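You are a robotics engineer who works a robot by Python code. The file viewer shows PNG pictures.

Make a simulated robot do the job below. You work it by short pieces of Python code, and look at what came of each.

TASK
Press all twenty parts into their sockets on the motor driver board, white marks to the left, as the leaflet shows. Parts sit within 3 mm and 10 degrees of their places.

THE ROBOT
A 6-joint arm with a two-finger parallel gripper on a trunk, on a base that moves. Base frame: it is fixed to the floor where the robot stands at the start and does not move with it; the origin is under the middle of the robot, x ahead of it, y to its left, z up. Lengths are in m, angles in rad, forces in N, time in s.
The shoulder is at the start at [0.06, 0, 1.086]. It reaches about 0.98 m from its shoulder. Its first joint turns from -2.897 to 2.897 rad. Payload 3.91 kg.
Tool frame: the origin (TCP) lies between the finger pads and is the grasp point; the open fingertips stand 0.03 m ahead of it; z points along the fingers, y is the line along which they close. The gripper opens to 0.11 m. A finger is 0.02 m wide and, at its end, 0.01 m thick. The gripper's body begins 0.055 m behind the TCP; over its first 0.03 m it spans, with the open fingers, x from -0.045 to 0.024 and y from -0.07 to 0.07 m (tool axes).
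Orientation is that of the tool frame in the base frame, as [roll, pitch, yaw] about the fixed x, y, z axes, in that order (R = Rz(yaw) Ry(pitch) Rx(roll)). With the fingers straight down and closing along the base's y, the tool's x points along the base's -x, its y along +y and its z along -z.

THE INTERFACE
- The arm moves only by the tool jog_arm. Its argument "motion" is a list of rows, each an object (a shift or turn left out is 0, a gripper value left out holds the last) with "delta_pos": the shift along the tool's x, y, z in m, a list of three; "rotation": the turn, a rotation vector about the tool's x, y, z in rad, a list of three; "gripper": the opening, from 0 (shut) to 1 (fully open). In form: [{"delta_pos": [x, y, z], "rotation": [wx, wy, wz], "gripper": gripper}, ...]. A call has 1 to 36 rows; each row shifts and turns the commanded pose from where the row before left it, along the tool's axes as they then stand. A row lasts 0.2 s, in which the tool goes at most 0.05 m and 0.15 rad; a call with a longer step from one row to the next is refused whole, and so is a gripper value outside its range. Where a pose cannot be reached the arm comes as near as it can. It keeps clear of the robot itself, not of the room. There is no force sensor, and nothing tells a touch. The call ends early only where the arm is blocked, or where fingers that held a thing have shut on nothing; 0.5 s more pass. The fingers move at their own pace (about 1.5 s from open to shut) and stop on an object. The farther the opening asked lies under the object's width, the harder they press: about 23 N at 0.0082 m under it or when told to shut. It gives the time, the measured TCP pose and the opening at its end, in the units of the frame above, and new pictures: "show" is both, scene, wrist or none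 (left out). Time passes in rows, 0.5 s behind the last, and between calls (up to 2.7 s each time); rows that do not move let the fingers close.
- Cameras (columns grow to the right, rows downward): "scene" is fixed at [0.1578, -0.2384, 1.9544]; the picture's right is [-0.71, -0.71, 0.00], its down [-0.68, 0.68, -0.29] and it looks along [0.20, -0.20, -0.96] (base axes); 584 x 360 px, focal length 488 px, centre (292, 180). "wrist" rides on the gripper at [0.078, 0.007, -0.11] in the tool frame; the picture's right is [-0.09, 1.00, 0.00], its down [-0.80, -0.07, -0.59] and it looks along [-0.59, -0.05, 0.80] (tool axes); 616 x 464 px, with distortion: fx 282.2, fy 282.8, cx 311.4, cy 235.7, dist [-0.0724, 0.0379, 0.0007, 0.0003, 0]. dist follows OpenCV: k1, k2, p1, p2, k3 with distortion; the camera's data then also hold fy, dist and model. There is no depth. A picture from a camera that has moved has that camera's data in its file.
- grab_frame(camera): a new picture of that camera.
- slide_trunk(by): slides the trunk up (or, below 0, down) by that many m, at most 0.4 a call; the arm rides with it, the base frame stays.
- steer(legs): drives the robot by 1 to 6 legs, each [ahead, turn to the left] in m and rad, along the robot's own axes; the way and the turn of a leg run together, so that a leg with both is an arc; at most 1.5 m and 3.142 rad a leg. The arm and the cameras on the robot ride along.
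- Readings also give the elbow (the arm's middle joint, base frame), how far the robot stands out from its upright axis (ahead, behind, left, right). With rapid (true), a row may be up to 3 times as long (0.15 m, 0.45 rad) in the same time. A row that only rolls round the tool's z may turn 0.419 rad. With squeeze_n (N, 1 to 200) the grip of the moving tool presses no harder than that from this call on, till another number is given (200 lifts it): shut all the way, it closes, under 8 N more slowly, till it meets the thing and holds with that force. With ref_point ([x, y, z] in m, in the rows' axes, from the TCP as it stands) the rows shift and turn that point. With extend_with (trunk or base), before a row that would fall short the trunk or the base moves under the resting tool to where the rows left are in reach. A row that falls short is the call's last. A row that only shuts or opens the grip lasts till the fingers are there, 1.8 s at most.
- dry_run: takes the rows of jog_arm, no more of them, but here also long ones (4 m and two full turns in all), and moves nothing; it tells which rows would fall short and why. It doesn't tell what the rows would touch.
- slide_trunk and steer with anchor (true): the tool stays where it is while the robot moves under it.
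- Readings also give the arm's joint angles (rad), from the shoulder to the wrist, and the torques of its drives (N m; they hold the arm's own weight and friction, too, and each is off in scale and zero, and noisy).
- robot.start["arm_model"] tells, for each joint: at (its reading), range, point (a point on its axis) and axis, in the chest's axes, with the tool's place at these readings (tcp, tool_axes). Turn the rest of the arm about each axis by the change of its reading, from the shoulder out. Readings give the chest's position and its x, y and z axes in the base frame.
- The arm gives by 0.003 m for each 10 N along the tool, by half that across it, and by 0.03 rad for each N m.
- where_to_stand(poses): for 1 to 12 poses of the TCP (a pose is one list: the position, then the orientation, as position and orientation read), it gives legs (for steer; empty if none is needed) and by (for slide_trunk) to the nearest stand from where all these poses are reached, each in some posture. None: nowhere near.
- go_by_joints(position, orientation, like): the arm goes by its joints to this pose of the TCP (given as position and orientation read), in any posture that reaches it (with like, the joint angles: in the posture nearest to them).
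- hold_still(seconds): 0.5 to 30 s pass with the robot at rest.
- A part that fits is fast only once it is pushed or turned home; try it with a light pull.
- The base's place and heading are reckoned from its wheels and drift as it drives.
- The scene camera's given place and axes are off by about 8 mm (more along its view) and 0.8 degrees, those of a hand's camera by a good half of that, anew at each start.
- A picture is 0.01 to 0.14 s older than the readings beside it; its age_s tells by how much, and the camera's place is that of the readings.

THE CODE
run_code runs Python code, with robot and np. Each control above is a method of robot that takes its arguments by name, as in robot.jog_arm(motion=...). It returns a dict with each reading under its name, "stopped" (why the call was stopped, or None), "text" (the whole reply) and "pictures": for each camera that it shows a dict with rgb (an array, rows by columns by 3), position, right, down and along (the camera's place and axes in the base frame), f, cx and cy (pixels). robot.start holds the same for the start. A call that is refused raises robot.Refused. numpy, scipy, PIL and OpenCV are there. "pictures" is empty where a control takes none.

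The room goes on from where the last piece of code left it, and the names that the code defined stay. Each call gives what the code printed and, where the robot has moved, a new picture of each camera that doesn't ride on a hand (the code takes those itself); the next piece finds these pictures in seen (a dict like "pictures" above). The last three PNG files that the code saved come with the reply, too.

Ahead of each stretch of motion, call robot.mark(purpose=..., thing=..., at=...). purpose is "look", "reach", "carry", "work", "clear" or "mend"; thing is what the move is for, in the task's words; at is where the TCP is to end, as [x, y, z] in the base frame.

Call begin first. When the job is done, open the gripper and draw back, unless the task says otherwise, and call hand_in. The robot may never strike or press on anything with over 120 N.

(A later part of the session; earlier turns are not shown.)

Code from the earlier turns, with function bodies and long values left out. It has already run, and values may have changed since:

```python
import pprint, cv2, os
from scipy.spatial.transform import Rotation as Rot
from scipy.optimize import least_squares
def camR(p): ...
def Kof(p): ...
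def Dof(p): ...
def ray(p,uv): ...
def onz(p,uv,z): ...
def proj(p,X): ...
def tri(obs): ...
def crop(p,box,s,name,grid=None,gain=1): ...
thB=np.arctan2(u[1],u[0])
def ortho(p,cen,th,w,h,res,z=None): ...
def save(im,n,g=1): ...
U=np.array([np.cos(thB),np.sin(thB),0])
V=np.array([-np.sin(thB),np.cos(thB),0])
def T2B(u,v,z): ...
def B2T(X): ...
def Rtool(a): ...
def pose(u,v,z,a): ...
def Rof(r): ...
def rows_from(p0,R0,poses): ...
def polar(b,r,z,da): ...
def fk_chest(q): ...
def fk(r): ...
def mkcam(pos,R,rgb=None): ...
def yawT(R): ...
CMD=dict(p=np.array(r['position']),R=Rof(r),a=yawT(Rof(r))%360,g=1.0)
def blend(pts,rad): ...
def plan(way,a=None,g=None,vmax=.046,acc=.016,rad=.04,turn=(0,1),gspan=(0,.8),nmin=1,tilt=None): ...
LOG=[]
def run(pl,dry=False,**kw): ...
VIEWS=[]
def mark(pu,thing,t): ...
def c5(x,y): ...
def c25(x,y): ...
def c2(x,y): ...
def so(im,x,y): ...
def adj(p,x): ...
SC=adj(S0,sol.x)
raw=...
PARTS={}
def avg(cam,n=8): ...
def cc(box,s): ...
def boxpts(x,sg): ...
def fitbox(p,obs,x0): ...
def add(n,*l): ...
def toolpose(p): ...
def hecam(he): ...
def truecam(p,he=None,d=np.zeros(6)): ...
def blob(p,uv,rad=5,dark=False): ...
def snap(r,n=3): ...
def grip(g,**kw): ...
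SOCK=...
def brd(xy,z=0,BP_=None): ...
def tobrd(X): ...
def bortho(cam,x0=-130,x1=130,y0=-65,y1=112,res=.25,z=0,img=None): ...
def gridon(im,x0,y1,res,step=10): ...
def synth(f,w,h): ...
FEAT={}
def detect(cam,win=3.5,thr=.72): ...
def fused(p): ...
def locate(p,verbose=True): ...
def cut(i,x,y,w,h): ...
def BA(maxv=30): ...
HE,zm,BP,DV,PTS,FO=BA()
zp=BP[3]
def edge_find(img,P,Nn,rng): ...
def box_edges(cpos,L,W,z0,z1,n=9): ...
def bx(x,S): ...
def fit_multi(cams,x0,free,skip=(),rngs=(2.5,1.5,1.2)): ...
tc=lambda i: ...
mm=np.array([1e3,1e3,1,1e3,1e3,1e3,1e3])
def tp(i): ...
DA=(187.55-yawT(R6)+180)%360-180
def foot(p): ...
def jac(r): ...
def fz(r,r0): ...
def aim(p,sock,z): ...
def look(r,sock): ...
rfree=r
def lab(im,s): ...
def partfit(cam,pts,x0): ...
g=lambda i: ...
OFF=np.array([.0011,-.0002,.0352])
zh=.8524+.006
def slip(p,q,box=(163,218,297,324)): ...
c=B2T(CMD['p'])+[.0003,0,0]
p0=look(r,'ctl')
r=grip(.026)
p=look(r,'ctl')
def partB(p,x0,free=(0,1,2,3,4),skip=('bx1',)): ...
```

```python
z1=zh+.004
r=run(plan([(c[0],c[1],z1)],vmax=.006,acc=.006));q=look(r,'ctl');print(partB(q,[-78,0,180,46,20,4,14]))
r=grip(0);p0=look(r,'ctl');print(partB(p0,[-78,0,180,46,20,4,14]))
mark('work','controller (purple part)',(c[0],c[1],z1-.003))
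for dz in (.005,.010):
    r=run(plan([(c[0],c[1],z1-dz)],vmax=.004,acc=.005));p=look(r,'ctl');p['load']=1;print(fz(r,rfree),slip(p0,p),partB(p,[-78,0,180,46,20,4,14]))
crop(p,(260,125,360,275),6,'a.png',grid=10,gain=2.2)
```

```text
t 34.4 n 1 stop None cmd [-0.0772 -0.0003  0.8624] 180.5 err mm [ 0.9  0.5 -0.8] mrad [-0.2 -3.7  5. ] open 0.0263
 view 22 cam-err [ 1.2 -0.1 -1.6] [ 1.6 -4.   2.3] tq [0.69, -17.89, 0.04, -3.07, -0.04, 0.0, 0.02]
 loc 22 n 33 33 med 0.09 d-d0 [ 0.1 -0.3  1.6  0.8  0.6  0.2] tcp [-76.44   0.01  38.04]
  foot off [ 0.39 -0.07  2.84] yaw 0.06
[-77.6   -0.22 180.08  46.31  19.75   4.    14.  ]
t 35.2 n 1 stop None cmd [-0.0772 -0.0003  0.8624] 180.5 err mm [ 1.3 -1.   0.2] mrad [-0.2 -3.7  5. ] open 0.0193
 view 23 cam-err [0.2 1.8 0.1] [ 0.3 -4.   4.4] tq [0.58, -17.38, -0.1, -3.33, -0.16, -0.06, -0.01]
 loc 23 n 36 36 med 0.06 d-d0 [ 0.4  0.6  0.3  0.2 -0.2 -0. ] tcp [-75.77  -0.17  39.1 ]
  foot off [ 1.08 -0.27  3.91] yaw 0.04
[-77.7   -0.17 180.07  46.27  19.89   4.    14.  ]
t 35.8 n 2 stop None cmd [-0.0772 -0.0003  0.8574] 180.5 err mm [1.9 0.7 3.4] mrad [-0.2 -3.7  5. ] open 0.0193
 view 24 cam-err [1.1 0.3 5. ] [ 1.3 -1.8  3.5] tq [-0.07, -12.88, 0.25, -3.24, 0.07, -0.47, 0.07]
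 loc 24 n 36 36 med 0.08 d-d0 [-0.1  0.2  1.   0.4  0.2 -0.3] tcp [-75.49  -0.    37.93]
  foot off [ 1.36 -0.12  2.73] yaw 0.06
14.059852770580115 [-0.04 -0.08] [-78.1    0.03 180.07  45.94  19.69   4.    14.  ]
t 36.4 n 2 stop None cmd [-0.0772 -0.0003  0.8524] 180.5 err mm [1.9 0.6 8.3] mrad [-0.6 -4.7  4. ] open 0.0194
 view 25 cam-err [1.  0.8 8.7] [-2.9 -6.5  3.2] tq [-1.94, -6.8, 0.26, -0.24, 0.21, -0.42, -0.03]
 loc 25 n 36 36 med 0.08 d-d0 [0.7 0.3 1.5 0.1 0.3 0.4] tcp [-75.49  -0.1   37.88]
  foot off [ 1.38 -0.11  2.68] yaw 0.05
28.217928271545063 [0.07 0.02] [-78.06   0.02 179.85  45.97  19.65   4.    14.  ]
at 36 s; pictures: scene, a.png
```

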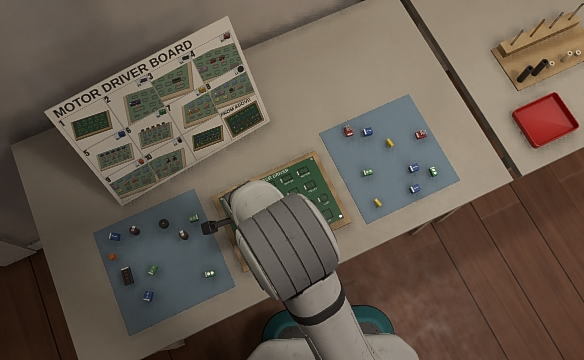

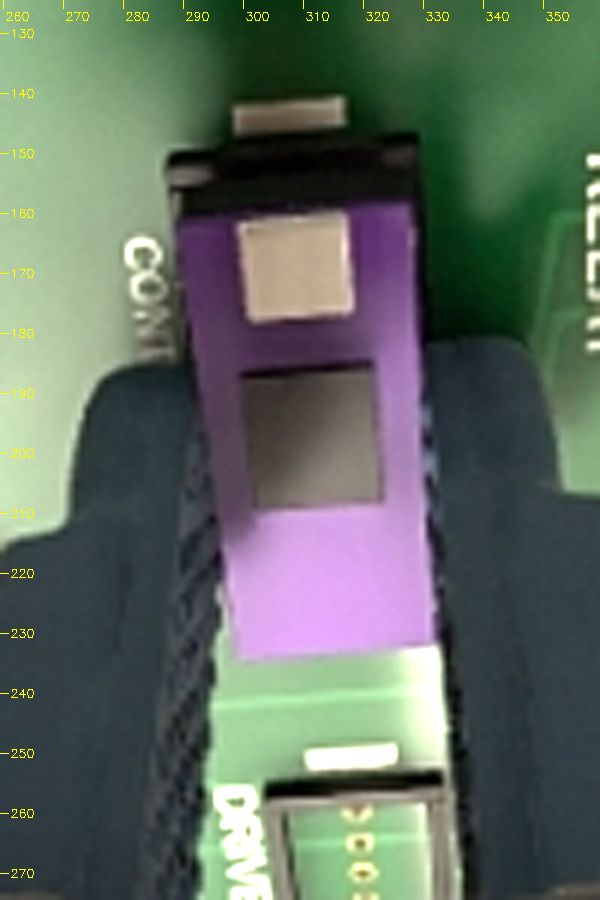

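```python
mark('work','controller (purple part)',(c[0],c[1],.8624))
c=c+[.0006,0,0]
for z in (.8612,.8622,.8630):
    r=run(plan([(c[0],c[1],z)],vmax=.003,acc=.0015));p=look(r,'ctl');p['load']=1;print(fz(r,rfree),slip(p0,p),partB(p,[-78,0,180,46,20,4,14]),np.round(tobrd(p['t'])-tobrd(CMD['p']),2))
    if tobrd(p['t'])[2]>38.5: break
```

```text
t 37.5 n 5 stop None cmd [-0.0766 -0.0003  0.8612] 180.5 err mm [ 1.3  0.7 -0.7] mrad [ 0.1 -2.8  3. ] open 0.0193
 view 26 cam-err [ 0.5  0.8 -0.2] [-1.9 -5.2  2.9] tq [0.55, -18.49, -0.36, -3.53, -0.16, 0.07, -0.01]
 loc 26 n 35 35 med 0.08 d-d0 [-0.5 -1.1  1.8  0.1  0.4  0.3] tcp [-75.51  -0.06  37.64]
  foot off [ 1.38 -0.08  2.44] yaw 0.03
-2.0836737075351164 [-0.02  0.35] [-78.     0.05 180.03  45.81  19.65   4.    14.  ] [ 0.54  0.7  -0.19]
t 38.5 n 2 stop None cmd [-0.0766 -0.0003  0.8622] 180.5 err mm [ 1.3  0.7 -1.7] mrad [ 0.1 -2.8  3. ] open 0.0193
 view 27 cam-err [-0.3  0.4 -2.1] [-0.7 -4.3  2.6] tq [1.08, -20.51, 0.26, -4.68, -0.14, -0.13, -0.02]
 loc 27 n 35 35 med 0.07 d-d0 [-1.  -1.   1.8  0.1 -0.1  0.7] tcp [-75.51  -0.05  37.64]
  foot off [ 1.38 -0.08  2.44] yaw 0.02
-6.629130307541175 [0.   0.35] [-78.01   0.06 180.12  45.87  19.66   4.    14.  ] [ 0.54  0.71 -1.19]
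t 39.7 n 1 stop None cmd [-0.0766 -0.0003  0.863 ] 180.5 err mm [-0.2  0.1  1. ] mrad [ 2.3 -2.5  6. ] open 0.0193
 view 28 cam-err [-0.1 -0.1 -0.8] [ 1.3 -2.4  3.3] tq [0.34, -17.65, 0.15, -3.04, -0.08, -0.08, 0.05]
 loc 28 n 37 37 med 0.08 d-d0 [-1.7 -0.1 -0.   0.4 -0.7  0.2] tcp [-75.71  -0.1   39.92]
  foot off [ 1.16 -0.22  4.72] yaw 0.02
-0.20297987868634945 [0.06 0.37] [-76.91  -0.15 179.99  46.58  19.99   4.    14.  ] [0.35 0.66 0.29]
at 40 s; pictures: scene
```

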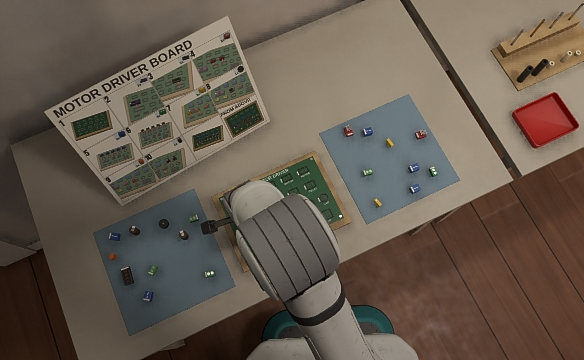

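```python
zh=zp+.03764
mark('mend','controller (purple part)',(c[0],c[1],zh))
def seq(*steps):
    """chain several plans into one call"""
    keep=dict(CMD);out=[]
    for kw in steps:
        ps,a=plan(**kw);out+=ps;CMD.update(p=ps[-1][0],R=ps[-1][1],a=a)
    CMD.update(keep);return out,a
r=run(seq(dict(way=[(c[0],c[1],zh+.006)],vmax=.005,acc=.008),dict(way=[(c[0],c[1],zh-.006)],vmax=.004,acc=.005)))
p1=look(r,'ctl');p1['load']=1;print(fz(r,rfree),partB(p1,[-78,0,180,46,20,4,14]))
zh=p1['t'][2]
mark('work','controller (purple part)',(c[0],c[1],zh))
r=run(plan([(c[0],c[1],zh+.0004)],vmax=.003,acc=.0015));p=look(r,'ctl');p['load']=1;print(fz(r,rfree),slip(p1,p),partB(p,[-78,0,180,46,20,4,14]),np.round(tobrd(p['t'])-tobrd(CMD['p']),2))
```

```text
t 40.9 n 5 stop None cmd [-0.0766 -0.0003  0.855 ] 180.5 err mm [-0.2  2.4  6.1] mrad [ 1.7 -4.4  6. ] open 0.0193
 view 29 cam-err [1.5 1.1 5.8] [ 1.3 -7.2  4.7] tq [2.28, -9.93, 0.07, -0.7, -0.08, -0.19, -0.05]
 loc 29 n 35 35 med 0.07 d-d0 [-0.7 -0.1 -0.1 -1.   0.4  0.1] tcp [-75.44  -0.08  37.67]
  foot off [ 1.36 -0.1   2.47] yaw 0.06
19.628959538997226 [-77.98   0.04 180.12  45.77  19.65   4.    14.  ]
t 41.9 n 4 stop None cmd [-0.0766 -0.0003  0.8614] 180.5 err mm [-0.3  2.4 -0.3] mrad [ 2.3 -2.5  6. ] open 0.0193
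 view 30 cam-err [ 1.   1.  -0.7] [ 0.5 -4.8  3.8] tq [0.34, -18.52, 0.48, -3.95, 0.05, 0.09, -0.04]
 loc 30 n 35 35 med 0.07 d-d0 [-0.6 -1.2  0.3 -1.   0.1  0.1] tcp [-75.46  -0.05  37.68]
  foot off [ 1.36 -0.1   2.48] yaw 0.05
-1.659048240355389 [-0.03  0.03] [-77.96   0.04 180.06  45.78  19.67   4.    14.  ] [ 0.6   0.71 -0.39]
at 42 s; pictures: scene
```

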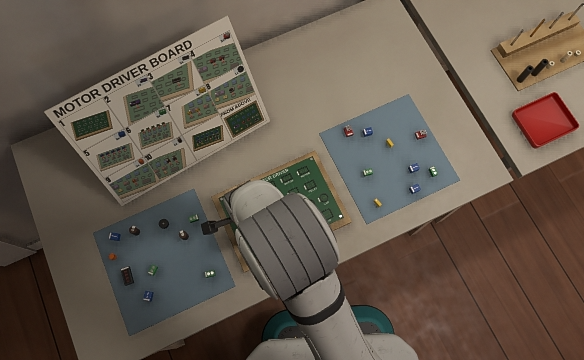

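```python
zm=.802
DIM={'ctl':[45.8,19.7,14],'dsp':[39.8,18.7,13],'drv':[23.8,17.7,12],'rel':[20.8,15.7,19],'ter':[21.8,12.7,16],'fus':[19.8,6.7,17.5],'cap':[17.8,17.8,32],'buz':[22.8,22.8,13],'knb':[13.8,13.8,20]}
DIM['mot']=DIM['ter']
NAME={'ctl':'controller (purple part)','dsp':'display','drv':'driver (red part)','rel':'relay (blue part)','ter':'motor terminal (green part)','mot':'motor terminal (green part)','fus':'fuse (yellow part)','cap':'capacitor','buz':'buzzer','knb':'speed knob (orange part)'}
PLACED=['ctl']
def hidden(cp,pts):
    bxs=[]
    for k,(x,y) in SOCK.items():
        L,W,H=DIM[k[:3]];a,b=L/2+1.7,W/2+1.7
        bxs+=[(x-a,x-a+2.2,y-b,y+b,3.2),(x+a-2.2,x+a,y-b,y+b,3.2),(x-a,x+a,y-b,y-b+2.2,3.2),(x-a,x+a,y+b-2.2,y+b,3.2)]
        if k in PLACED: bxs.append((x-L/2,x+L/2,y-W/2,y+W/2,H+(8 if k[:3]=='drv' else 0)))
    b=np.array(bxs);h=np.zeros(len(pts),bool)
    for f in (.0,.33,.66,1.):
        q=pts[:,None,:]+(cp[:2]-pts[:,None,:])*(f*b[None,:,4:5]/cp[2])
        h|=((q[...,0]>b[:,0])&(q[...,0]<b[:,1])&(q[...,1]>b[:,2])&(q[...,1]<b[:,3])).any(1)
    return h
_detect=detect
def detect(cam,win=3.5,thr=.72):
    det=_detect(cam,win,thr);cp=tobrd(cam['position']);out={}
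    for k,v in det.items():
        e=(1.1,4.8) if k[0]=='m' else (1.2,1.2) if k[0]=='p' else (5,1.7)
        if not hidden(cp,FEAT[k][0]+np.array([(1,1),(1,-1),(-1,1),(-1,-1)])*e).any(): out[k]=v
    return out
def release(sock):
    L,W,H=DIM[sock[:3]];c=B2T(CMD['p']);t=(c[0],c[1],zp+.03+max(H,20)/1e3+.008)
    mark('clear',NAME[sock[:3]],t)
    ps,a=plan([t],vmax=.02,acc=.01)
    r=run(([(CMD['p'],CMD['R'],(W+8)/110)]+ps,a))
    if sock not in PLACED: PLACED.append(sock)
    return locate(snap(r))
def travel(t,a,g=None,zt=None):
    c=B2T(CMD['p']);zt=zt or .905;d=np.array(t[:2])-c[:2];d/=np.linalg.norm(d)
    return plan([(c[0]+d[0]*.03,c[1]+d[1]*.03,zt),(t[0]-d[0]*.03,t[1]-d[1]*.03,zt),t],a=a,g=g,rad=.05,turn=(0,.95))
def reach(k,a,up=.012):
    L,W,H=DIM[k[:3]];t=(PARTS[k][0],PARTS[k][1],zm+.03+H/1e3+up)
    pl=travel(t,a,(W+14)/1e3);s=run(pl,dry=True)
    assert 'every row' in s,s
    mark('reach',NAME[k[:3]],t);r=run(pl);return snap(r)
p=release('ctl');print(partB(p,[-78,0,180,46,20,4,14]));crop(p,(240,100,390,260),5,'c.png',gain=1.5)
p=reach('dsp',266,.016)
crop(p,(0,0,616,300),2.5,'a.png',grid=50);crop(p,(240,110,390,250),8,'b.png',grid=10,gain=1.6)
```

```text
t 43.4 n 4 stop None cmd [-0.0766 -0.0003  0.8814] 180.5 err mm [ 1.4 -0.2  0.5] mrad [ 2.3 -2.5  6. ] open 0.0272
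 view 31 cam-err [ 1.  -1.3 -0.7] [ 0.5 -3.4  3.4] tq [0.81, -17.55, 0.22, -4.09, -0.09, 0.04, -0.02]
 loc 31 n 44 43 med 0.09 d-d0 [-1.5 -0.3  0.4  0.8  0.4 -0.5] tcp [-75.45  -0.94  57.44]
[-78.03  -0.3  179.79  45.85  20.32   4.    14.  ]
t 46.5 n 13 stop None cmd [-0.3922  0.0263  0.861 ] 266 err mm [-0.4  0.6 -1.4] mrad [-5.1  2.2  1.9] open 0.0323
 view 32 cam-err [ 0.2 -0.7 -2.8] [-2.   0.8  1.7] tq [1.36, -23.78, 0.14, -5.24, 0.05, -0.1, 0.01]
at 46 s; pictures: scene, c.png, a.png, b.png
```

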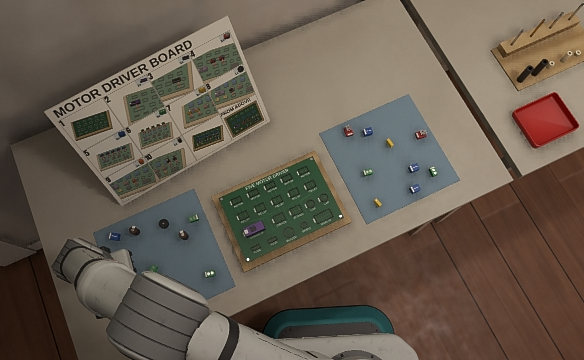

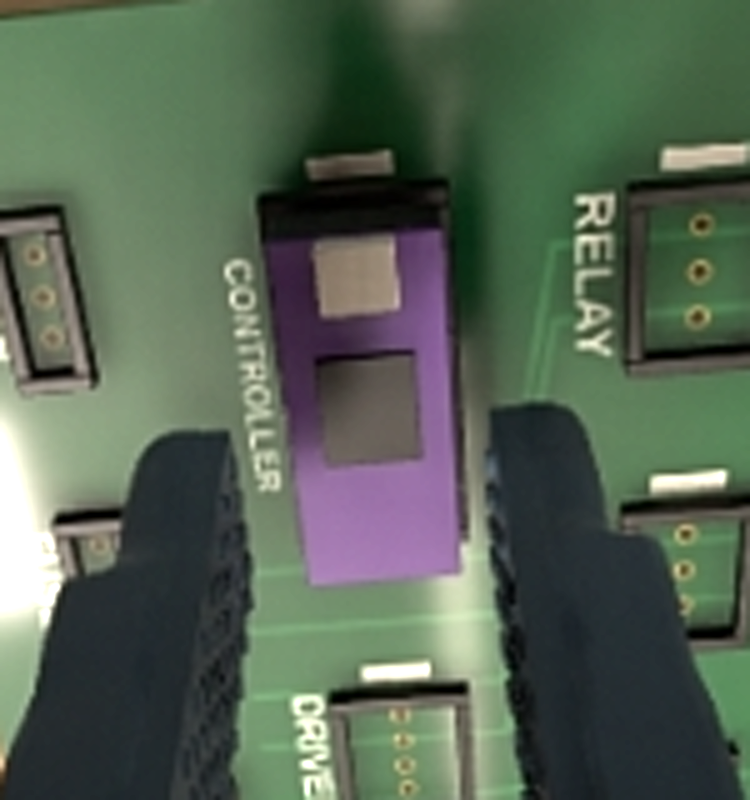

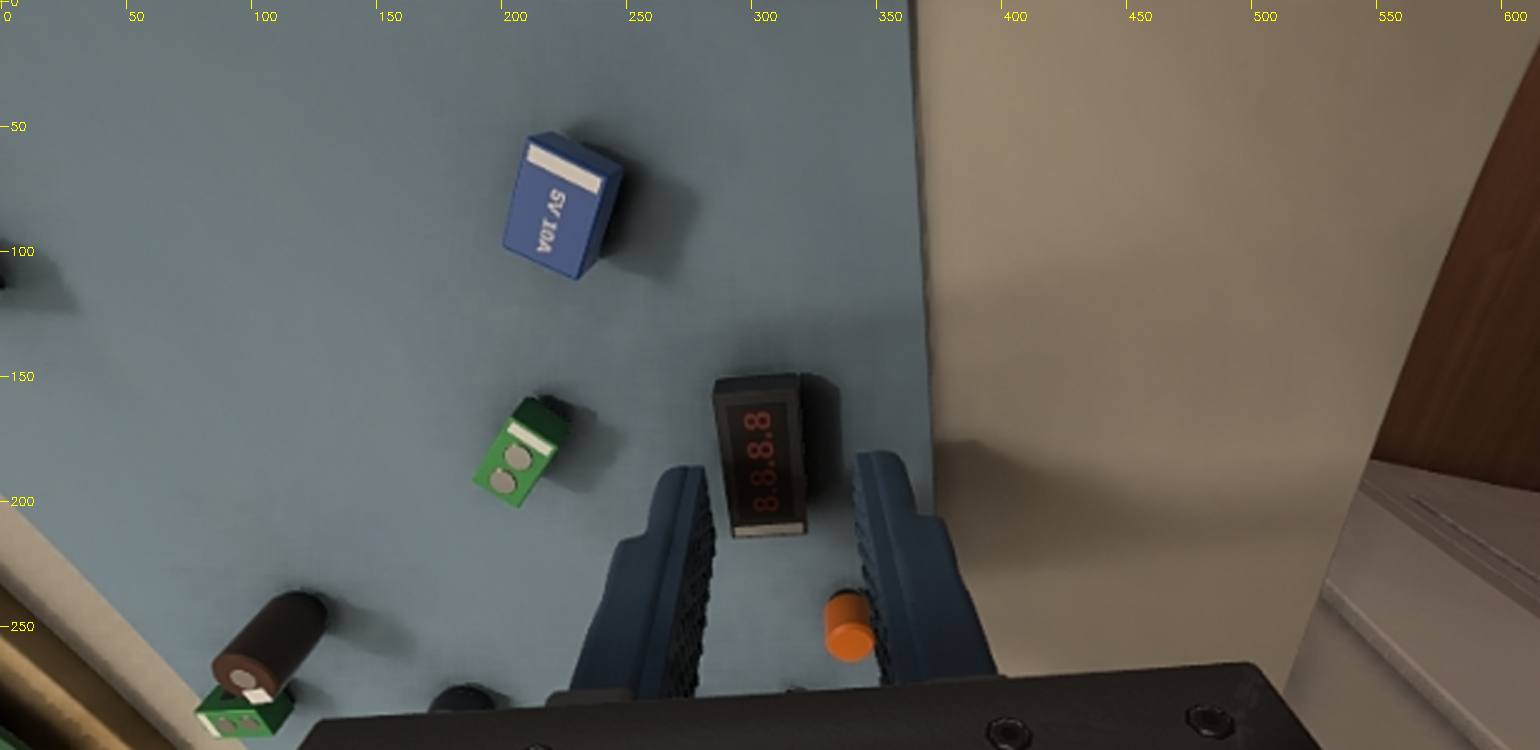

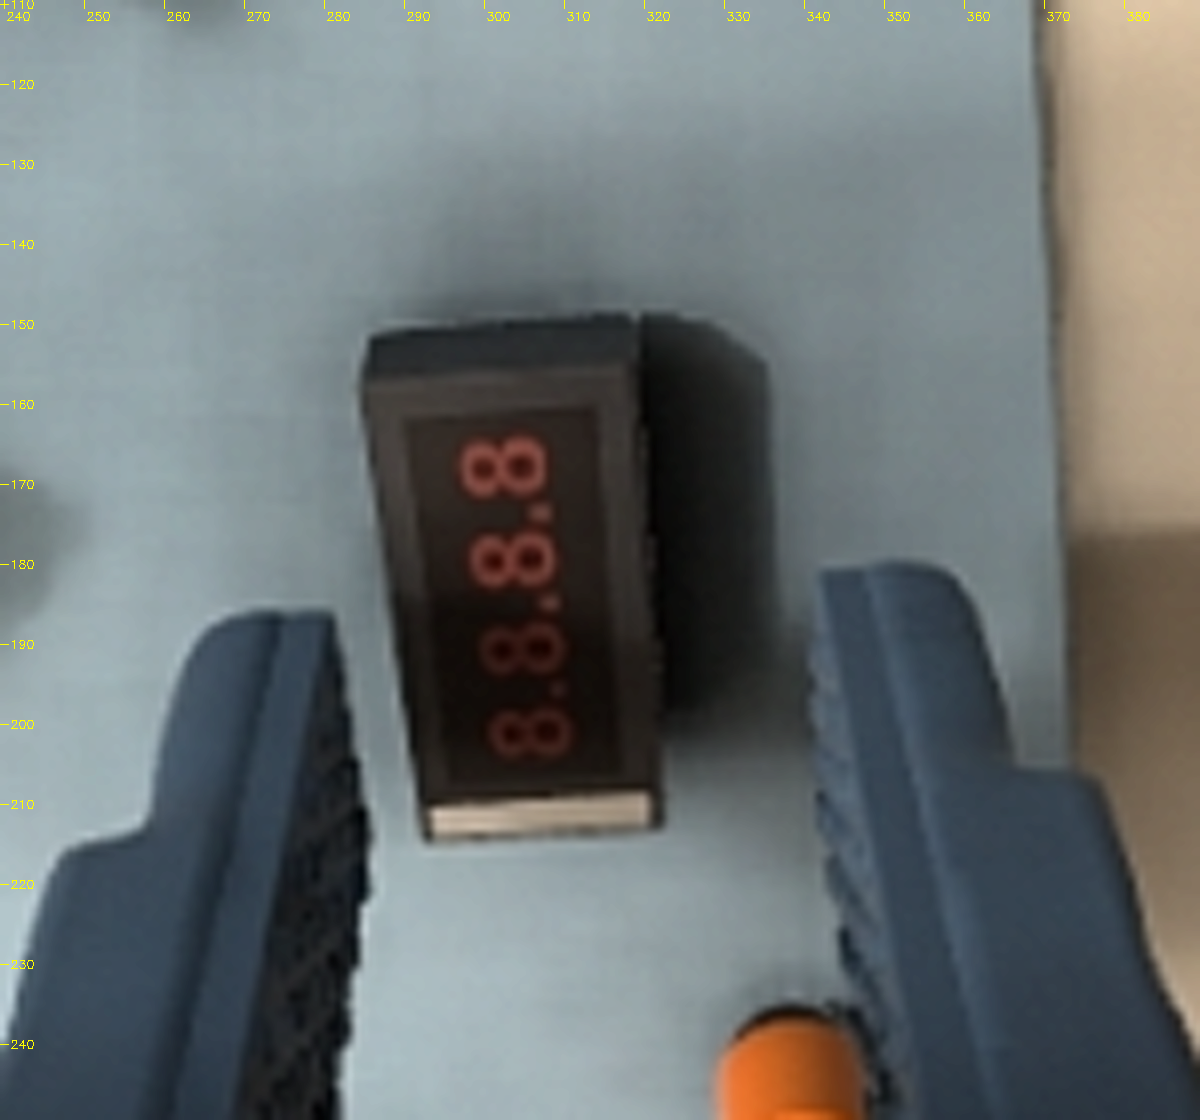

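```python
def fcam(p):
    d=p.get('d',fused(p));t,R=toolpose(p);p['t']=t+d[3:];p['R']=Rot.from_rotvec(d[:3])*R
    return truecam(p,d=d)
def coarse(cam,x0,ru=.007,ra=10):
    img=cv2.GaussianBlur(np.sqrt(cam['rgb'].astype(np.float32))*16,(0,0),.9);gx=cv2.Sobel(img,cv2.CV_32F,1,0)/8;gy=cv2.Sobel(img,cv2.CV_32F,0,1)/8
    best=(-1,None);du=np.arange(-ru,ru+1e-6,.0005);DU,DV_=[q.ravel() for q in np.meshgrid(du,du)];sh=DU[:,None]*U+DV_[:,None]*V
    for da in np.arange(-ra,ra+.1,2):
        x=np.array(x0,float);x[2]+=da;a=np.radians(x[2]);d=cam['position']-T2B(x[0],x[1],zm);cp=[d@(np.cos(a)*U+np.sin(a)*V),d@(-np.sin(a)*U+np.cos(a)*V),d[2]]
        E=box_edges(cp,*x[3:],n=7);S=np.concatenate([e[1] for e in E]);Dd=np.concatenate([[e[2]]*7 for e in E])
        X=bx(x,S);T=proj(cam,bx(x,S+Dd*.01))-proj(cam,X);T/=np.linalg.norm(T,axis=1,keepdims=True);N=T[:,::-1]*[1,-1]
        m=proj(cam,X[None]+sh[:,None]).reshape(len(sh),-1,2).astype(np.float32)
        g=np.linalg.norm(cv2.remap(gx,m[...,0],m[...,1],1)*N[None,:,:1]+cv2.remap(gy,m[...,0],m[...,1],1)*N[None,:,1:],axis=2)
        sc=np.sqrt(np.minimum(g,30)).mean(1);j=sc.argmax()
        if sc[j]>best[0]: best=(sc[j],x+np.r_[DU[j],DV_[j],np.zeros(5)])
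    return best
def x0of(k,uva=None):
    L,W,H=DIM[k[:3]];return np.r_[PARTS[k] if uva is None else uva,L/1e3,W/1e3,.0035,H/1e3]
def overlay(p,cam,x,name=None,s=6,half=(55,55),gain=1.5):
    c=proj(cam,bx(x,[(0,0,.7)]))[0];x0=int(max(0,c[0]-half[0]));y0=int(max(0,c[1]-half[1]))
    im=np.clip(cv2.resize(p['rgb'][y0:y0+2*half[1],x0:x0+2*half[0]],None,fx=s,fy=s,interpolation=cv2.INTER_CUBIC)*gain,0,255).astype(np.uint8)
    for q in proj(cam,bx(x,[(a,b,z) for a in(1,-1) for b in(1,-1) for z in(0,1)])): cv2.drawMarker(im,tuple(((q-[x0,y0]+.5)*s).astype(int).tolist()),(255,0,255),0,9)
    if name: save(im,name)
    return im
def findpart(p,k,uva=None,ru=.007,ra=10):
    cam=fcam(p);sc,x=coarse(cam,x0of(k,uva),ru,ra);x,e=fit_multi([cam],x,range(6),rngs=(1.5,1.2))
    print('  found',k,'score',round(float(sc),2),np.round(x*mm,2));return x,cam
for k in('dsp','relE','terC'):
    x,cam=findpart(p,k);PARTS[k]=x[:3];overlay(p,cam,x,k+'.png')
```

```text
found dsp score 4.17 [-387.8    21.76   85.99   39.65   20.18    6.     13.  ]
  found relE score 3.87 [-356.93  -38.21  235.55   20.13   15.49   -1.16   19.  ]
  found terC score 4.01 [-328.09   13.43  221.84   20.98   13.21    1.69   16.  ]
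at 46 s; pictures: dsp.png, relE.png, terC.png
```

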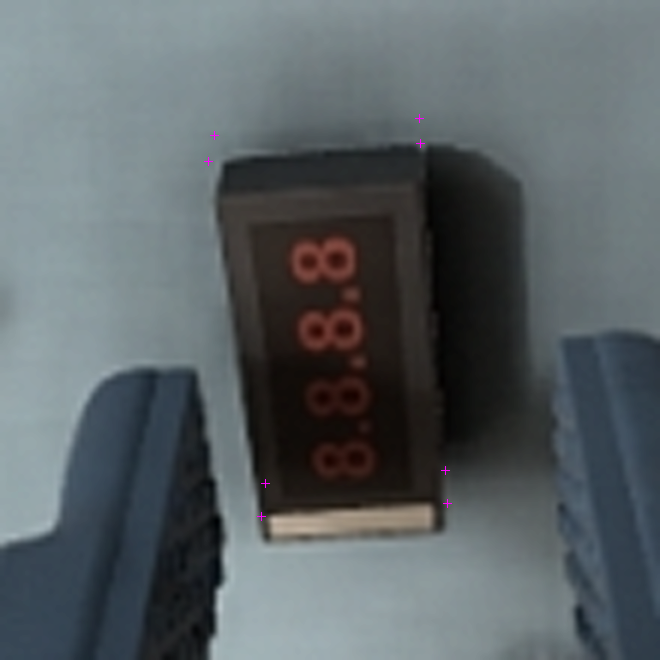

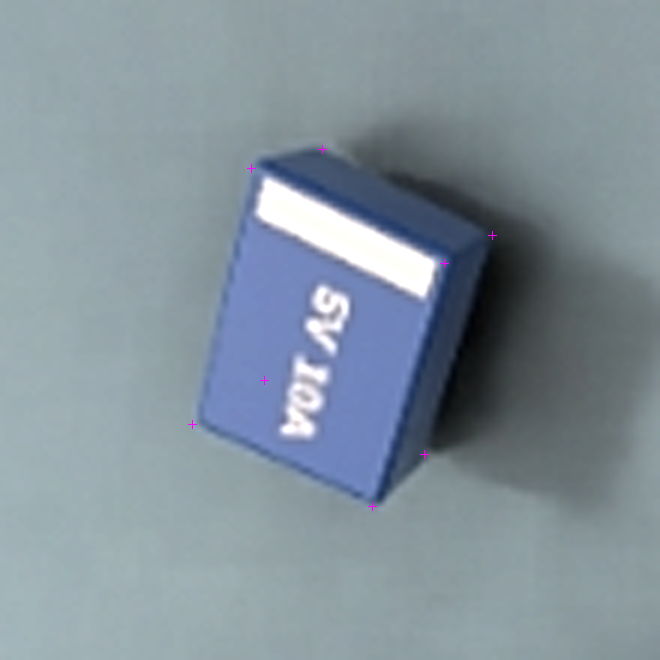

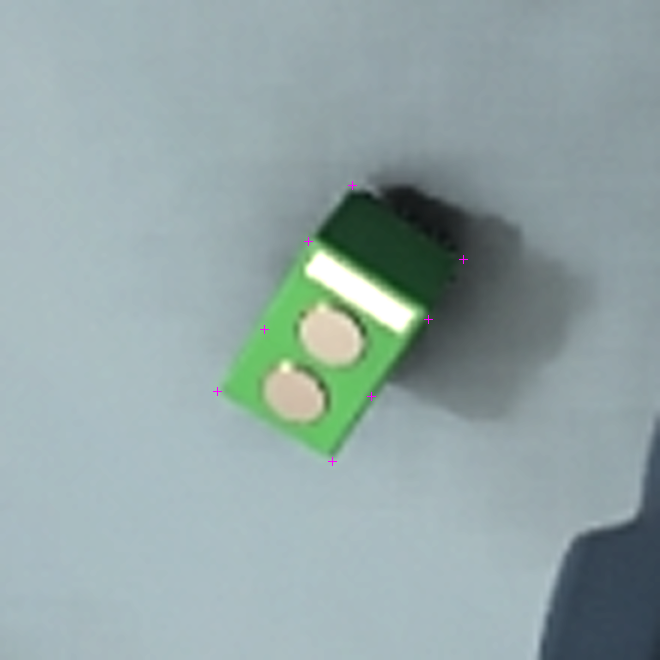

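```python
def manual(p,k,top,bot=(),H=None):
    """top: near-left, near-right, far-right, far-left px; bot: near-left, near-right"""
    cam=fcam(p);H=H or DIM[k[:3]][2];q=B2T(onz(cam,top,zm+H/1e3));d=q[0]+q[1]-q[2]-q[3]
    x0=np.r_[q.mean(0)[:2],np.degrees(np.arctan2(d[1],d[0]))%360,.02,.015,.0035]
    S=[(1,1,1),(1,-1,1),(-1,-1,1),(-1,1,1),(1,1,0),(1,-1,0)][:4+len(bot)]
    s=least_squares(lambda x:np.r_[(proj(cam,bx(np.r_[x,H/1e3],S))-np.array(list(top)+list(bot))).ravel(),x[5]-.0035],x0,x_scale=[1e-3,1e-3,1,1e-3,1e-3,1e-3])
    x=np.r_[s.x,H/1e3];print('  manual',np.round(x*mm,2),'res',np.round(np.abs(s.fun).max(),2));return x,cam
h8=cc((240,110),8)
x,cam=manual(p,'dsp',[h8(360,385),h8(640,361),h8(665,827),h8(423,842)],[h8(371,336),h8(636,313)])
x,e=fit_multi([cam],x,range(6),rngs=(1.,));print(x*mm,e)
```

```text
manual [-387.5    25.22  265.34   39.21   20.04    3.18   13.  ] res 0.27
[-387.484    25.4707  265.2352   39.9767   20.1804    3.0154   13.    ] {(0, 'tx1'): -0.02, (0, 'ty1'): -0.01, (0, 'bx1'): -0.0, (0, 'tx-1'): 0.01, (0, 'ty-1'): 0.04}
at 46 s; pictures: none, as the robot has not moved
```

```python
DIM['dsp']=[39.8,19.7,14]
TEMPL={};TR=.0002
def topview(cam,uva,z,L,W):
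    return ortho(cam,T2B(uva[0],uva[1],z),thB+np.radians(uva[2]),L,W,TR).astype(np.float32)
def settempl(typ,cam,uva,z,m=1.2):
    L,W,H=DIM[typ];TEMPL[typ]=topview(cam,uva,z,round((L+m)/.4)*.0004,round((W+m)/.4)*.0004)
def match(cam,typ,uva,z,ru=.008,ra=10,st=1.):
    T=TEMPL[typ];n=int(ru/TR);out=[]
    for da in np.arange(-ra,ra+1e-6,st):
        I=topview(cam,[uva[0],uva[1],uva[2]+da],z,(T.shape[1]+2*n)*TR,(T.shape[0]+2*n)*TR)
        R=cv2.matchTemplate(I,T,cv2.TM_CCOEFF_NORMED);a,b=np.unravel_index(R.argmax(),R.shape);sc=R[a,b];fa=fb=0
        if 0<a<2*n and 0<b<2*n: fa=.5*(R[a-1,b]-R[a+1,b])/(R[a-1,b]-2*sc+R[a+1,b]);fb=.5*(R[a,b-1]-R[a,b+1])/(R[a,b-1]-2*sc+R[a,b+1])
        dx=(b+fb-n)*TR;dy=-(a+fa-n)*TR;an=np.radians(uva[2]+da)
        out.append((sc,uva[0]+dx*np.cos(an)-dy*np.sin(an),uva[1]+dx*np.sin(an)+dy*np.cos(an),uva[2]+da))
    o=np.array(out,float);j=o[:,0].argmax();res=o[j].copy()
    if 0<j<len(o)-1: res[3]+=st*.5*(o[j-1,0]-o[j+1,0])/(o[j-1,0]-2*o[j,0]+o[j+1,0])
    return res[1:],res[0]
def wrap(a,m=360): return (a+m/2)%m-m/2
HELD={}
def grasp(p,k,uva,tip=6.5,xoff=0):
    """uva: part's centre and mark direction as seen from view p"""
    global OFF,DA
    fcam(p);L,W,H=DIM[k[:3]];an=np.radians(uva[2])
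    t=tuple(B2T(CMD['p']+T2B(uva[0]+xoff*np.cos(an),uva[1]+xoff*np.sin(an),zm+.03+tip/1e3)-p['t']));a=CMD['a']+wrap(uva[2]-yawT(p['R']),180)
    ztop=t[2]+(H-tip+3)/1e3;mark('reach',NAME[k[:3]],t)
    way=[(t[0],t[1],ztop),t] if CMD['p'][2]>ztop+.003 else [t]
    r=run(plan(way,a=a,rad=.008,vmax=.014,acc=.008,turn=(0,.6)))
    assert (r['position'][2]-CMD['p'][2])-(p['t'][2]-p['r']['cmd']['p'][2])<.003,'finger stands on something'
    r=grip(0);q=snap(r);cam=fcam(q)
    assert abs(r['opening']*1e3-W)<1.5,'width'
    c=B2T(q['t']+q['R'].apply([0,0,.03]));m=uva[2]+wrap(yawT(q['R'])-uva[2],180)
    w,sc=match(cam,k[:3],[c[0]-xoff*np.cos(an),c[1]-xoff*np.sin(an),m],zm+H/1e3,.004,0 if k[:3] in('buz','knb') else 6 if k[:3]=='cap' else 2,.5)
    OFF=q['R'].inv().apply(T2B(w[0],w[1],zm)-q['t']);DA=wrap(w[2]-yawT(q['R']),180)
    print('  in hand',np.round(OFF*1e3,2),'turn',round(DA,2),'score',round(sc,2))
    OFF[1]=-.0001
    if k[:3]!='cap': DA=0
    HELD.update(k=k,m=wrap(w[2]-yawT(q['R'])),view=q);return q
def carry(sock,a,zt=None,up=8):
    if sock[:3] not in('fus','buz','knb'): assert abs(wrap(a+HELD['m']-180))<10,'mark'
    a=a+BP[2]-.22-DA;X=brd(SOCK[sock],up)[0]-Rtool(a).apply(OFF);t=B2T(X);t=tuple(t-[.0004,.0008,.005*(t[0]+.09)])
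    c=B2T(CMD['p']);zt=zt or zp+OFF[2]+.05
    pl=plan([(c[0],c[1],zt),(t[0],t[1],zt),t],a=a,rad=.04,turn=(.15,.85),acc=.014);s=run(pl,dry=True);assert 'every row' in s,s
    mark('carry',NAME[sock[:3]],t);r=run(pl);p=look(r,sock)
    assert abs(r['opening']*1e3-DIM[sock[:3]][1])<1.5,'lost'
    print('  slip',heldshift(HELD['view'],p));return p
def heldshift(p,q):
    L,W,H=DIM[HELD['k'][:3]];k=.7 if HELD['k'][:3] in('cap','buz','knb') else .95
    uv=proj(mkcam(*hecam(HE)),[OFF+np.array([a*k*L/2,b*k*W/2,-H])/1e3 for a in(1,-1) for b in(1,-1)])
    return slip(p,q,(int(uv[:,1].min())+1,int(uv[:,1].max()),int(uv[:,0].min())+2,int(uv[:,0].max())))
x,e=fit_multi([cam],np.r_[x[:6],.014],range(6),rngs=(1.,1.));print(x*mm)
uva=[x[0],x[1],x[2]-180];settempl('dsp',cam,uva,zm+.014)
p=snap(p['r']);uva,sc=match(fcam(p),'dsp',uva,zm+.014);print(uva,sc);assert sc>.8
q=grasp(p,'dsp',uva);crop(q,(250,130,370,260),6,'a.png',gain=1.6)
p=carry('dsp',360);crop(p,(0,0,616,300),2.5,'b.png',gain=1.2)
```

```text
[-387.6048   24.9605  265.1903   39.7242   20.0424    4.1328   14.    ]
 view 33 cam-err [ 0.2 -0.7 -2.8] [-2.   0.8  1.7] tq [1.36, -23.78, 0.14, -5.24, 0.05, -0.1, 0.01]
[-0.3876  0.025  85.1916] 0.9994439482688904
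t 47.6 n 3 stop None cmd [-0.3875  0.025   0.8406] 265.1 err mm [ 1.9  0.9 -0.9] mrad [-4.7  3.2  2.7] open 0.0323
t 48.3 n 1 stop None cmd [-0.3875  0.025   0.8406] 265.1 err mm [ 1.9  1.1 -1. ] mrad [-2.9  2.4  2.7] open 0.0188
 view 34 cam-err [ 2.4 -0.  -1.5] [-4.1  0.7  1. ] tq [0.55, -23.61, 0.12, -5.14, -0.03, 0.0, 0.04]
  in hand [ 0.21  0.02 37.36] turn -0.02 score 0.9
t 52.7 n 20 stop None cmd [ 0.0813 -0.0384  0.8679] 360.5 err mm [ 0.9 -1.3 -0.9] mrad [-3.6  1.9  1.1] open 0.0188
PICTURES DIFFER 29.68
PICTURES DIFFER 34.44
 view 35 cam-err [ 0.5  0.4 -0.5] [-1.4  4.6 -1.2] tq [-0.02, -16.83, 0.47, -3.12, -0.16, -0.07, 0.09]
 loc 35 n 28 28 med 0.07 d-d0 [ 0.7  2.2  2.  -0.7 -0.4  0.3] tcp [ 82.66 -41.94  44.12]
  foot off [ 1.   -2.01  6.76] yaw -0.11
  slip [0.37 0.34]
at 53 s; pictures: scene, a.png, b.png
```

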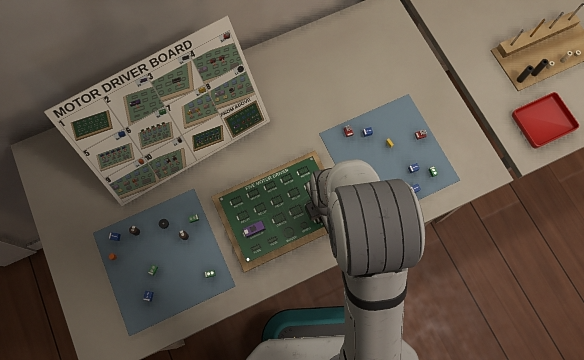

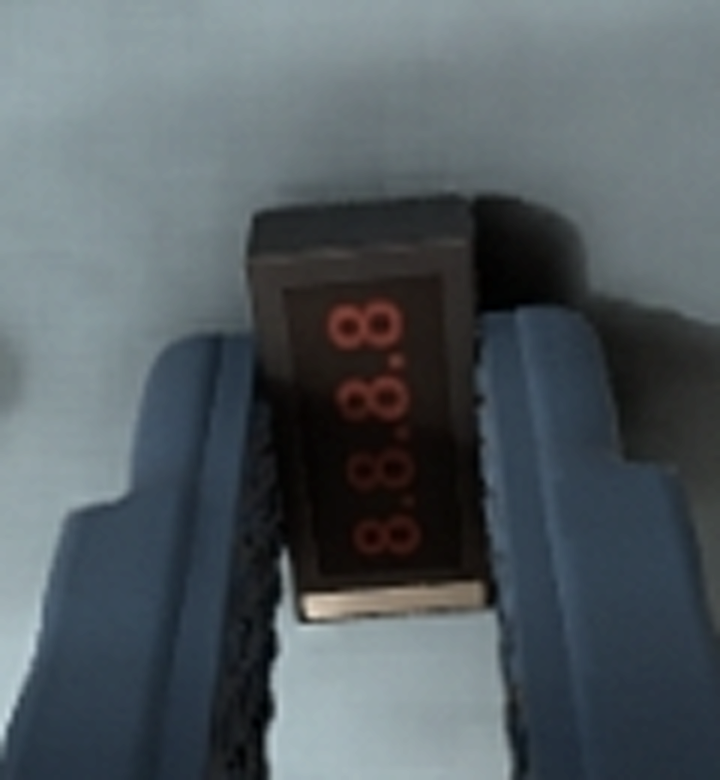

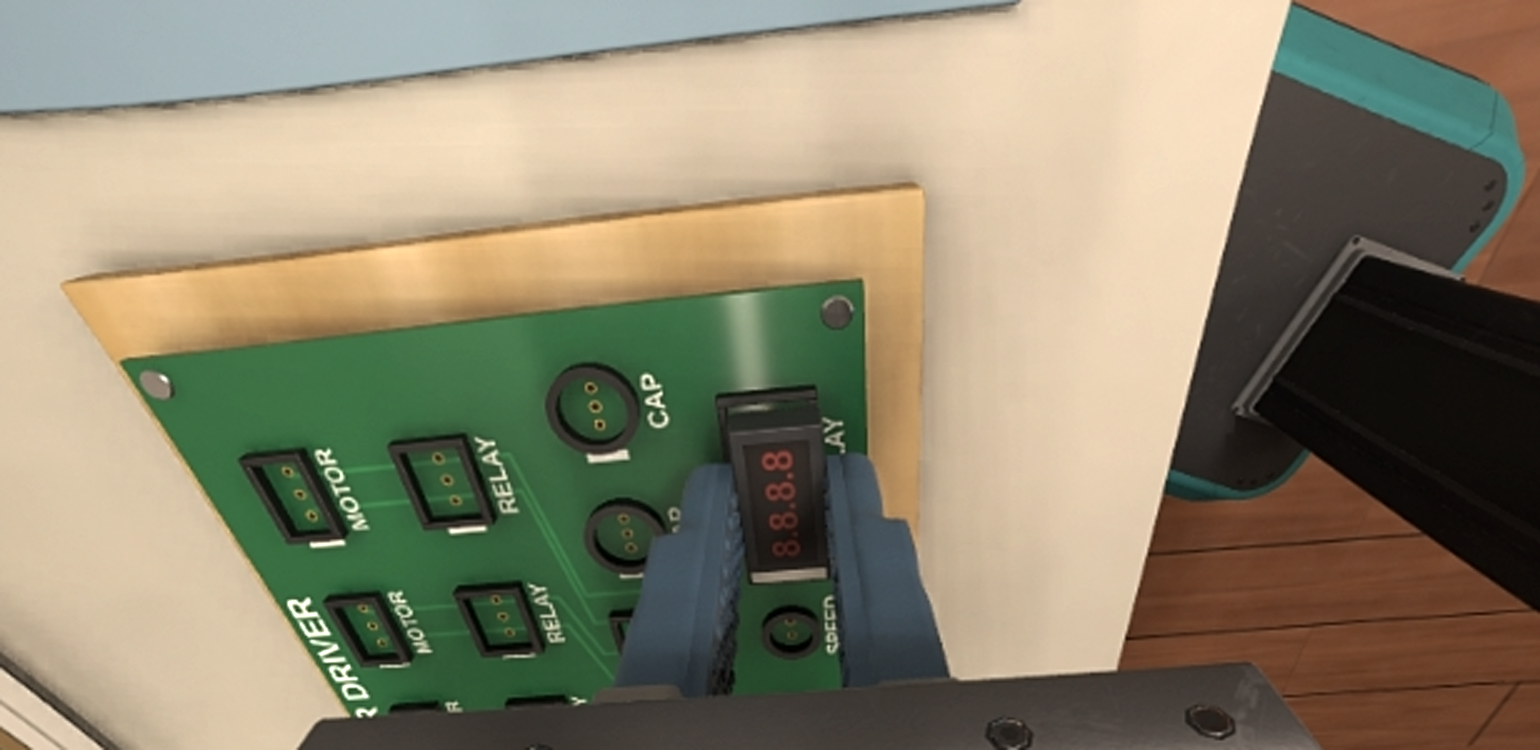

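```python
def press(p,sock,over=6.):
    f,_=foot(p);assert p['n']>=8 and np.hypot(*(f[:2]-SOCK[sock]))<4 and f[2]>4.8
    t1,a=aim(p,sock,4.5);t2,_=aim(p,sock,-over);HELD['free']=p
    mark('work',NAME[sock[:3]],aim(p,sock,0)[0])
    r=run(seq(dict(way=[t1],a=a,vmax=.006,acc=.01),dict(way=[t2],vmax=.004,acc=.005)))
    q=look(r,sock);q['load']=1;print('  force',round(fz(r,p['r']),1),'slip',heldshift(p,q));return q
def pull(q,sock,by=.00055):
    p=HELD['free'];f,_=foot(q);assert f[2]<2 and np.hypot(*(f[:2]-SOCK[sock]))<2.2,'not home'
    zoff=p['t'][2]-p['r']['cmd']['p'][2]
    t=B2T(CMD['p']+brd(f[:2])[0]-brd(SOCK[sock])[0]);t[2]=q['t'][2]-zoff+by
    mark('work',NAME[sock[:3]],t)
    r=run(plan([tuple(t)],vmax=.003,acc=.0015));w=look(r,sock);w['load']=1
    dz=(w['t'][2]-q['t'][2])*1e3;print('  PULL force',round(fz(r,p['r']),1),'rise',round(dz,2),'slip',heldshift(q,w));w['rise']=dz;return w
def seated(p,sock,m=180):
    typ=sock[:3].replace('mot','ter');t=B2T(brd(SOCK[sock])[0]);w,sc=match(fcam(p),typ,[t[0],t[1],m+BP[2]],zp+DIM[typ][2]/1e3,.004,0 if typ in('buz','knb') else 8 if typ=='cap' else 3,.5)
    o=np.r_[tobrd(T2B(w[0],w[1],0))[:2]-SOCK[sock],w[2]-m-BP[2],sc];print('  part at',sock,np.round(o,2));return o
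q=press(p,'dsp');seated(q,'dsp');crop(q,(250,130,370,260),6,'a.png',gain=1.6)
w=pull(q,'dsp');seated(w,'dsp')
```

```text
t 53.9 n 5 stop None cmd [ 0.0803 -0.0364  0.8551] 360.6 err mm [ 1.6 -2.   6.3] mrad [-3.3  2.8 -0.8] open 0.0188
 view 36 cam-err [ 1.  -0.7  6. ] [-0.   4.9 -2.2] tq [-1.08, -9.07, 0.13, -1.38, 0.14, -0.55, 0.07]
 loc 36 n 29 29 med 0.08 d-d0 [ 1.1  2.7  0.9  0.1 -0.7  0.6] tcp [ 82.28 -39.94  38.53]
  foot off [ 0.59 -0.06  1.17] yaw -0.15
  force 21.9 slip [0.01 0.02]
  part at dsp [-0.25 -0.15 -0.43  0.78]
t 55.0 n 5 stop None cmd [ 0.0809 -0.0365  0.8628] 360.6 err mm [ 1.  -1.8 -1.4] mrad [-0.1  5.9 -1.8] open 0.0188
 view 37 cam-err [ 1.7 -1.4 -1. ] [-0.4  7.2 -2.3] tq [-0.47, -17.25, -0.21, -4.78, 0.18, -0.64, 0.03]
 loc 37 n 30 30 med 0.06 d-d0 [-0.2  1.5  2.1  0.7 -0.3  0.3] tcp [ 82.3  -39.88  38.52]
  foot off [ 0.62 -0.06  1.17] yaw -0.11
  PULL force 0.8 rise -0.0 slip [0.04 0.06]
  part at dsp [-0.27 -0.12 -0.46  0.78]
at 55 s; pictures: scene, a.png
```

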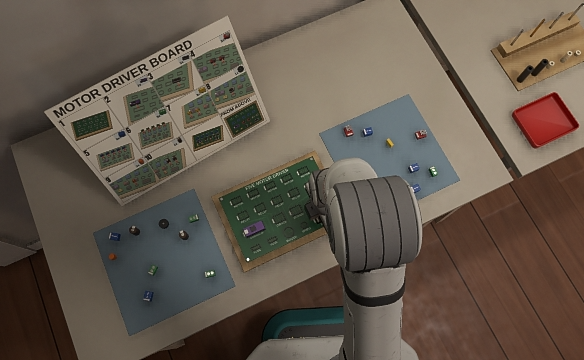

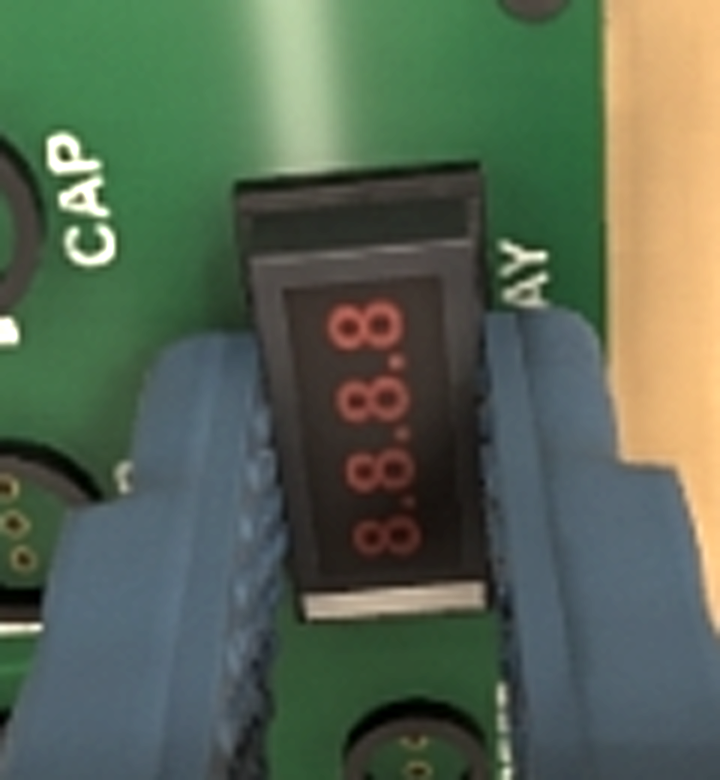

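```python
c=B2T(CMD['p']);r=run(plan([(c[0],c[1],c[2]+.0005)],vmax=.003,acc=.0015));w=look(r,'dsp');w['load']=1
print(fz(r,HELD['free']['r']),(w['t'][2]-q['t'][2])*1e3);seated(w,'dsp')
```

```text
t 55.3 n 1 stop None cmd [ 0.0809 -0.0365  0.8633] 360.6 err mm [ 1.1 -1.8 -1.9] mrad [-0.1  5.9 -1.8] open 0.0188
 view 38 cam-err [ 1.7 -1.4 -1.6] [ 0.9  6.6 -1.6] tq [1.02, -19.61, 0.64, -5.48, -0.34, -0.56, 0.16]
 loc 38 n 30 30 med 0.07 d-d0 [-0.8  1.8  1.8  0.6 -0.2  0.3] tcp [ 82.3  -39.88  38.52]
  foot off [ 0.62 -0.06  1.17] yaw -0.1
-5.637431172412414 -0.003558459700014893
  part at dsp [-0.26 -0.12 -0.46  0.78]
at 55 s; pictures: scene
```

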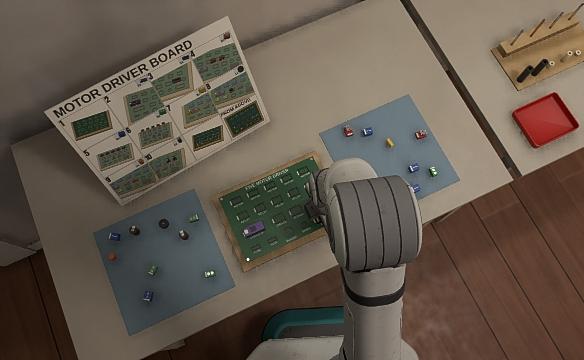

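```python
pull.__defaults__=(.0008,)
P0={k:B2T(onz(SC,so(im,x,y),.7925+h)[0])[:2] for k,(im,x,y,h,m) in raw.items()}
meas={'relB':(.3372,-.019),'fusA':(.3142,.0644),'terB':(.377,-.0466),'dsp':(-.3876,.025),'relE':(-.357,-.0385),'terC':(-.3284,.0131)}
za=np.array([complex(*P0[k]) for k in meas]);zb=np.array([complex(*v) for v in meas.values()]);co=np.linalg.lstsq(np.c_[za,np.ones(6)],zb,rcond=None)[0];print(np.abs(za*co[0]+co[1]-zb)*1e3)
for k in raw:
    z=complex(*P0[k])*co[0]+co[1];PARTS[k]=np.r_[meas.get(k,(z.real,z.imag)),PARTS[k][2]]
PARTS['relB'][2]=176.8;PARTS['fusA'][2]=98;PARTS['terB'][2]=87;PARTS['drvB'][2]=173
p=release('dsp');o=seated(p,'dsp');assert abs(o[0]+.26)<.35
p=reach('drvA',265,.02)
crop(p,(0,0,616,300),2.5,'a.png',grid=50);crop(p,(260,130,360,230),10,'b.png',grid=10,gain=1.4)
```

```text
[0.443  1.1635 0.5476 0.7674 0.7348 0.8203]
t 56.7 n 4 stop None cmd [ 0.0809 -0.0365  0.8814] 360.6 err mm [ 1.3 -1.6 -0.6] mrad [-4.6 -1.1 -0.8] open 0.0282
 view 39 cam-err [ 2.7 -0.5 -0.4] [-4.3  2.5 -0.8] tq [0.1, -15.72, 0.45, -3.64, -0.09, 0.05, 0.06]
 loc 39 n 30 30 med 0.08 d-d0 [ 0.7 -0.   1.4 -0.1 -0.5 -0.1] tcp [ 83.44 -39.93  57.42]
  part at dsp [-0.18 -0.31 -1.12  0.76]
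t 60.1 n 15 stop None cmd [0.2355 0.1352 0.864 ] 265 err mm [ 0.   0.3 -0. ] mrad [ 0.2 -3.4  1.3] open 0.0318
PICTURES DIFFER 30.28
 view 40 cam-err [-0.1  0.6  0. ] [ 0.2 -3.8 -1.1] tq [1.19, -24.89, 0.29, -5.64, -0.05, 0.03, 0.0]
at 60 s; pictures: scene, a.png, b.png
```

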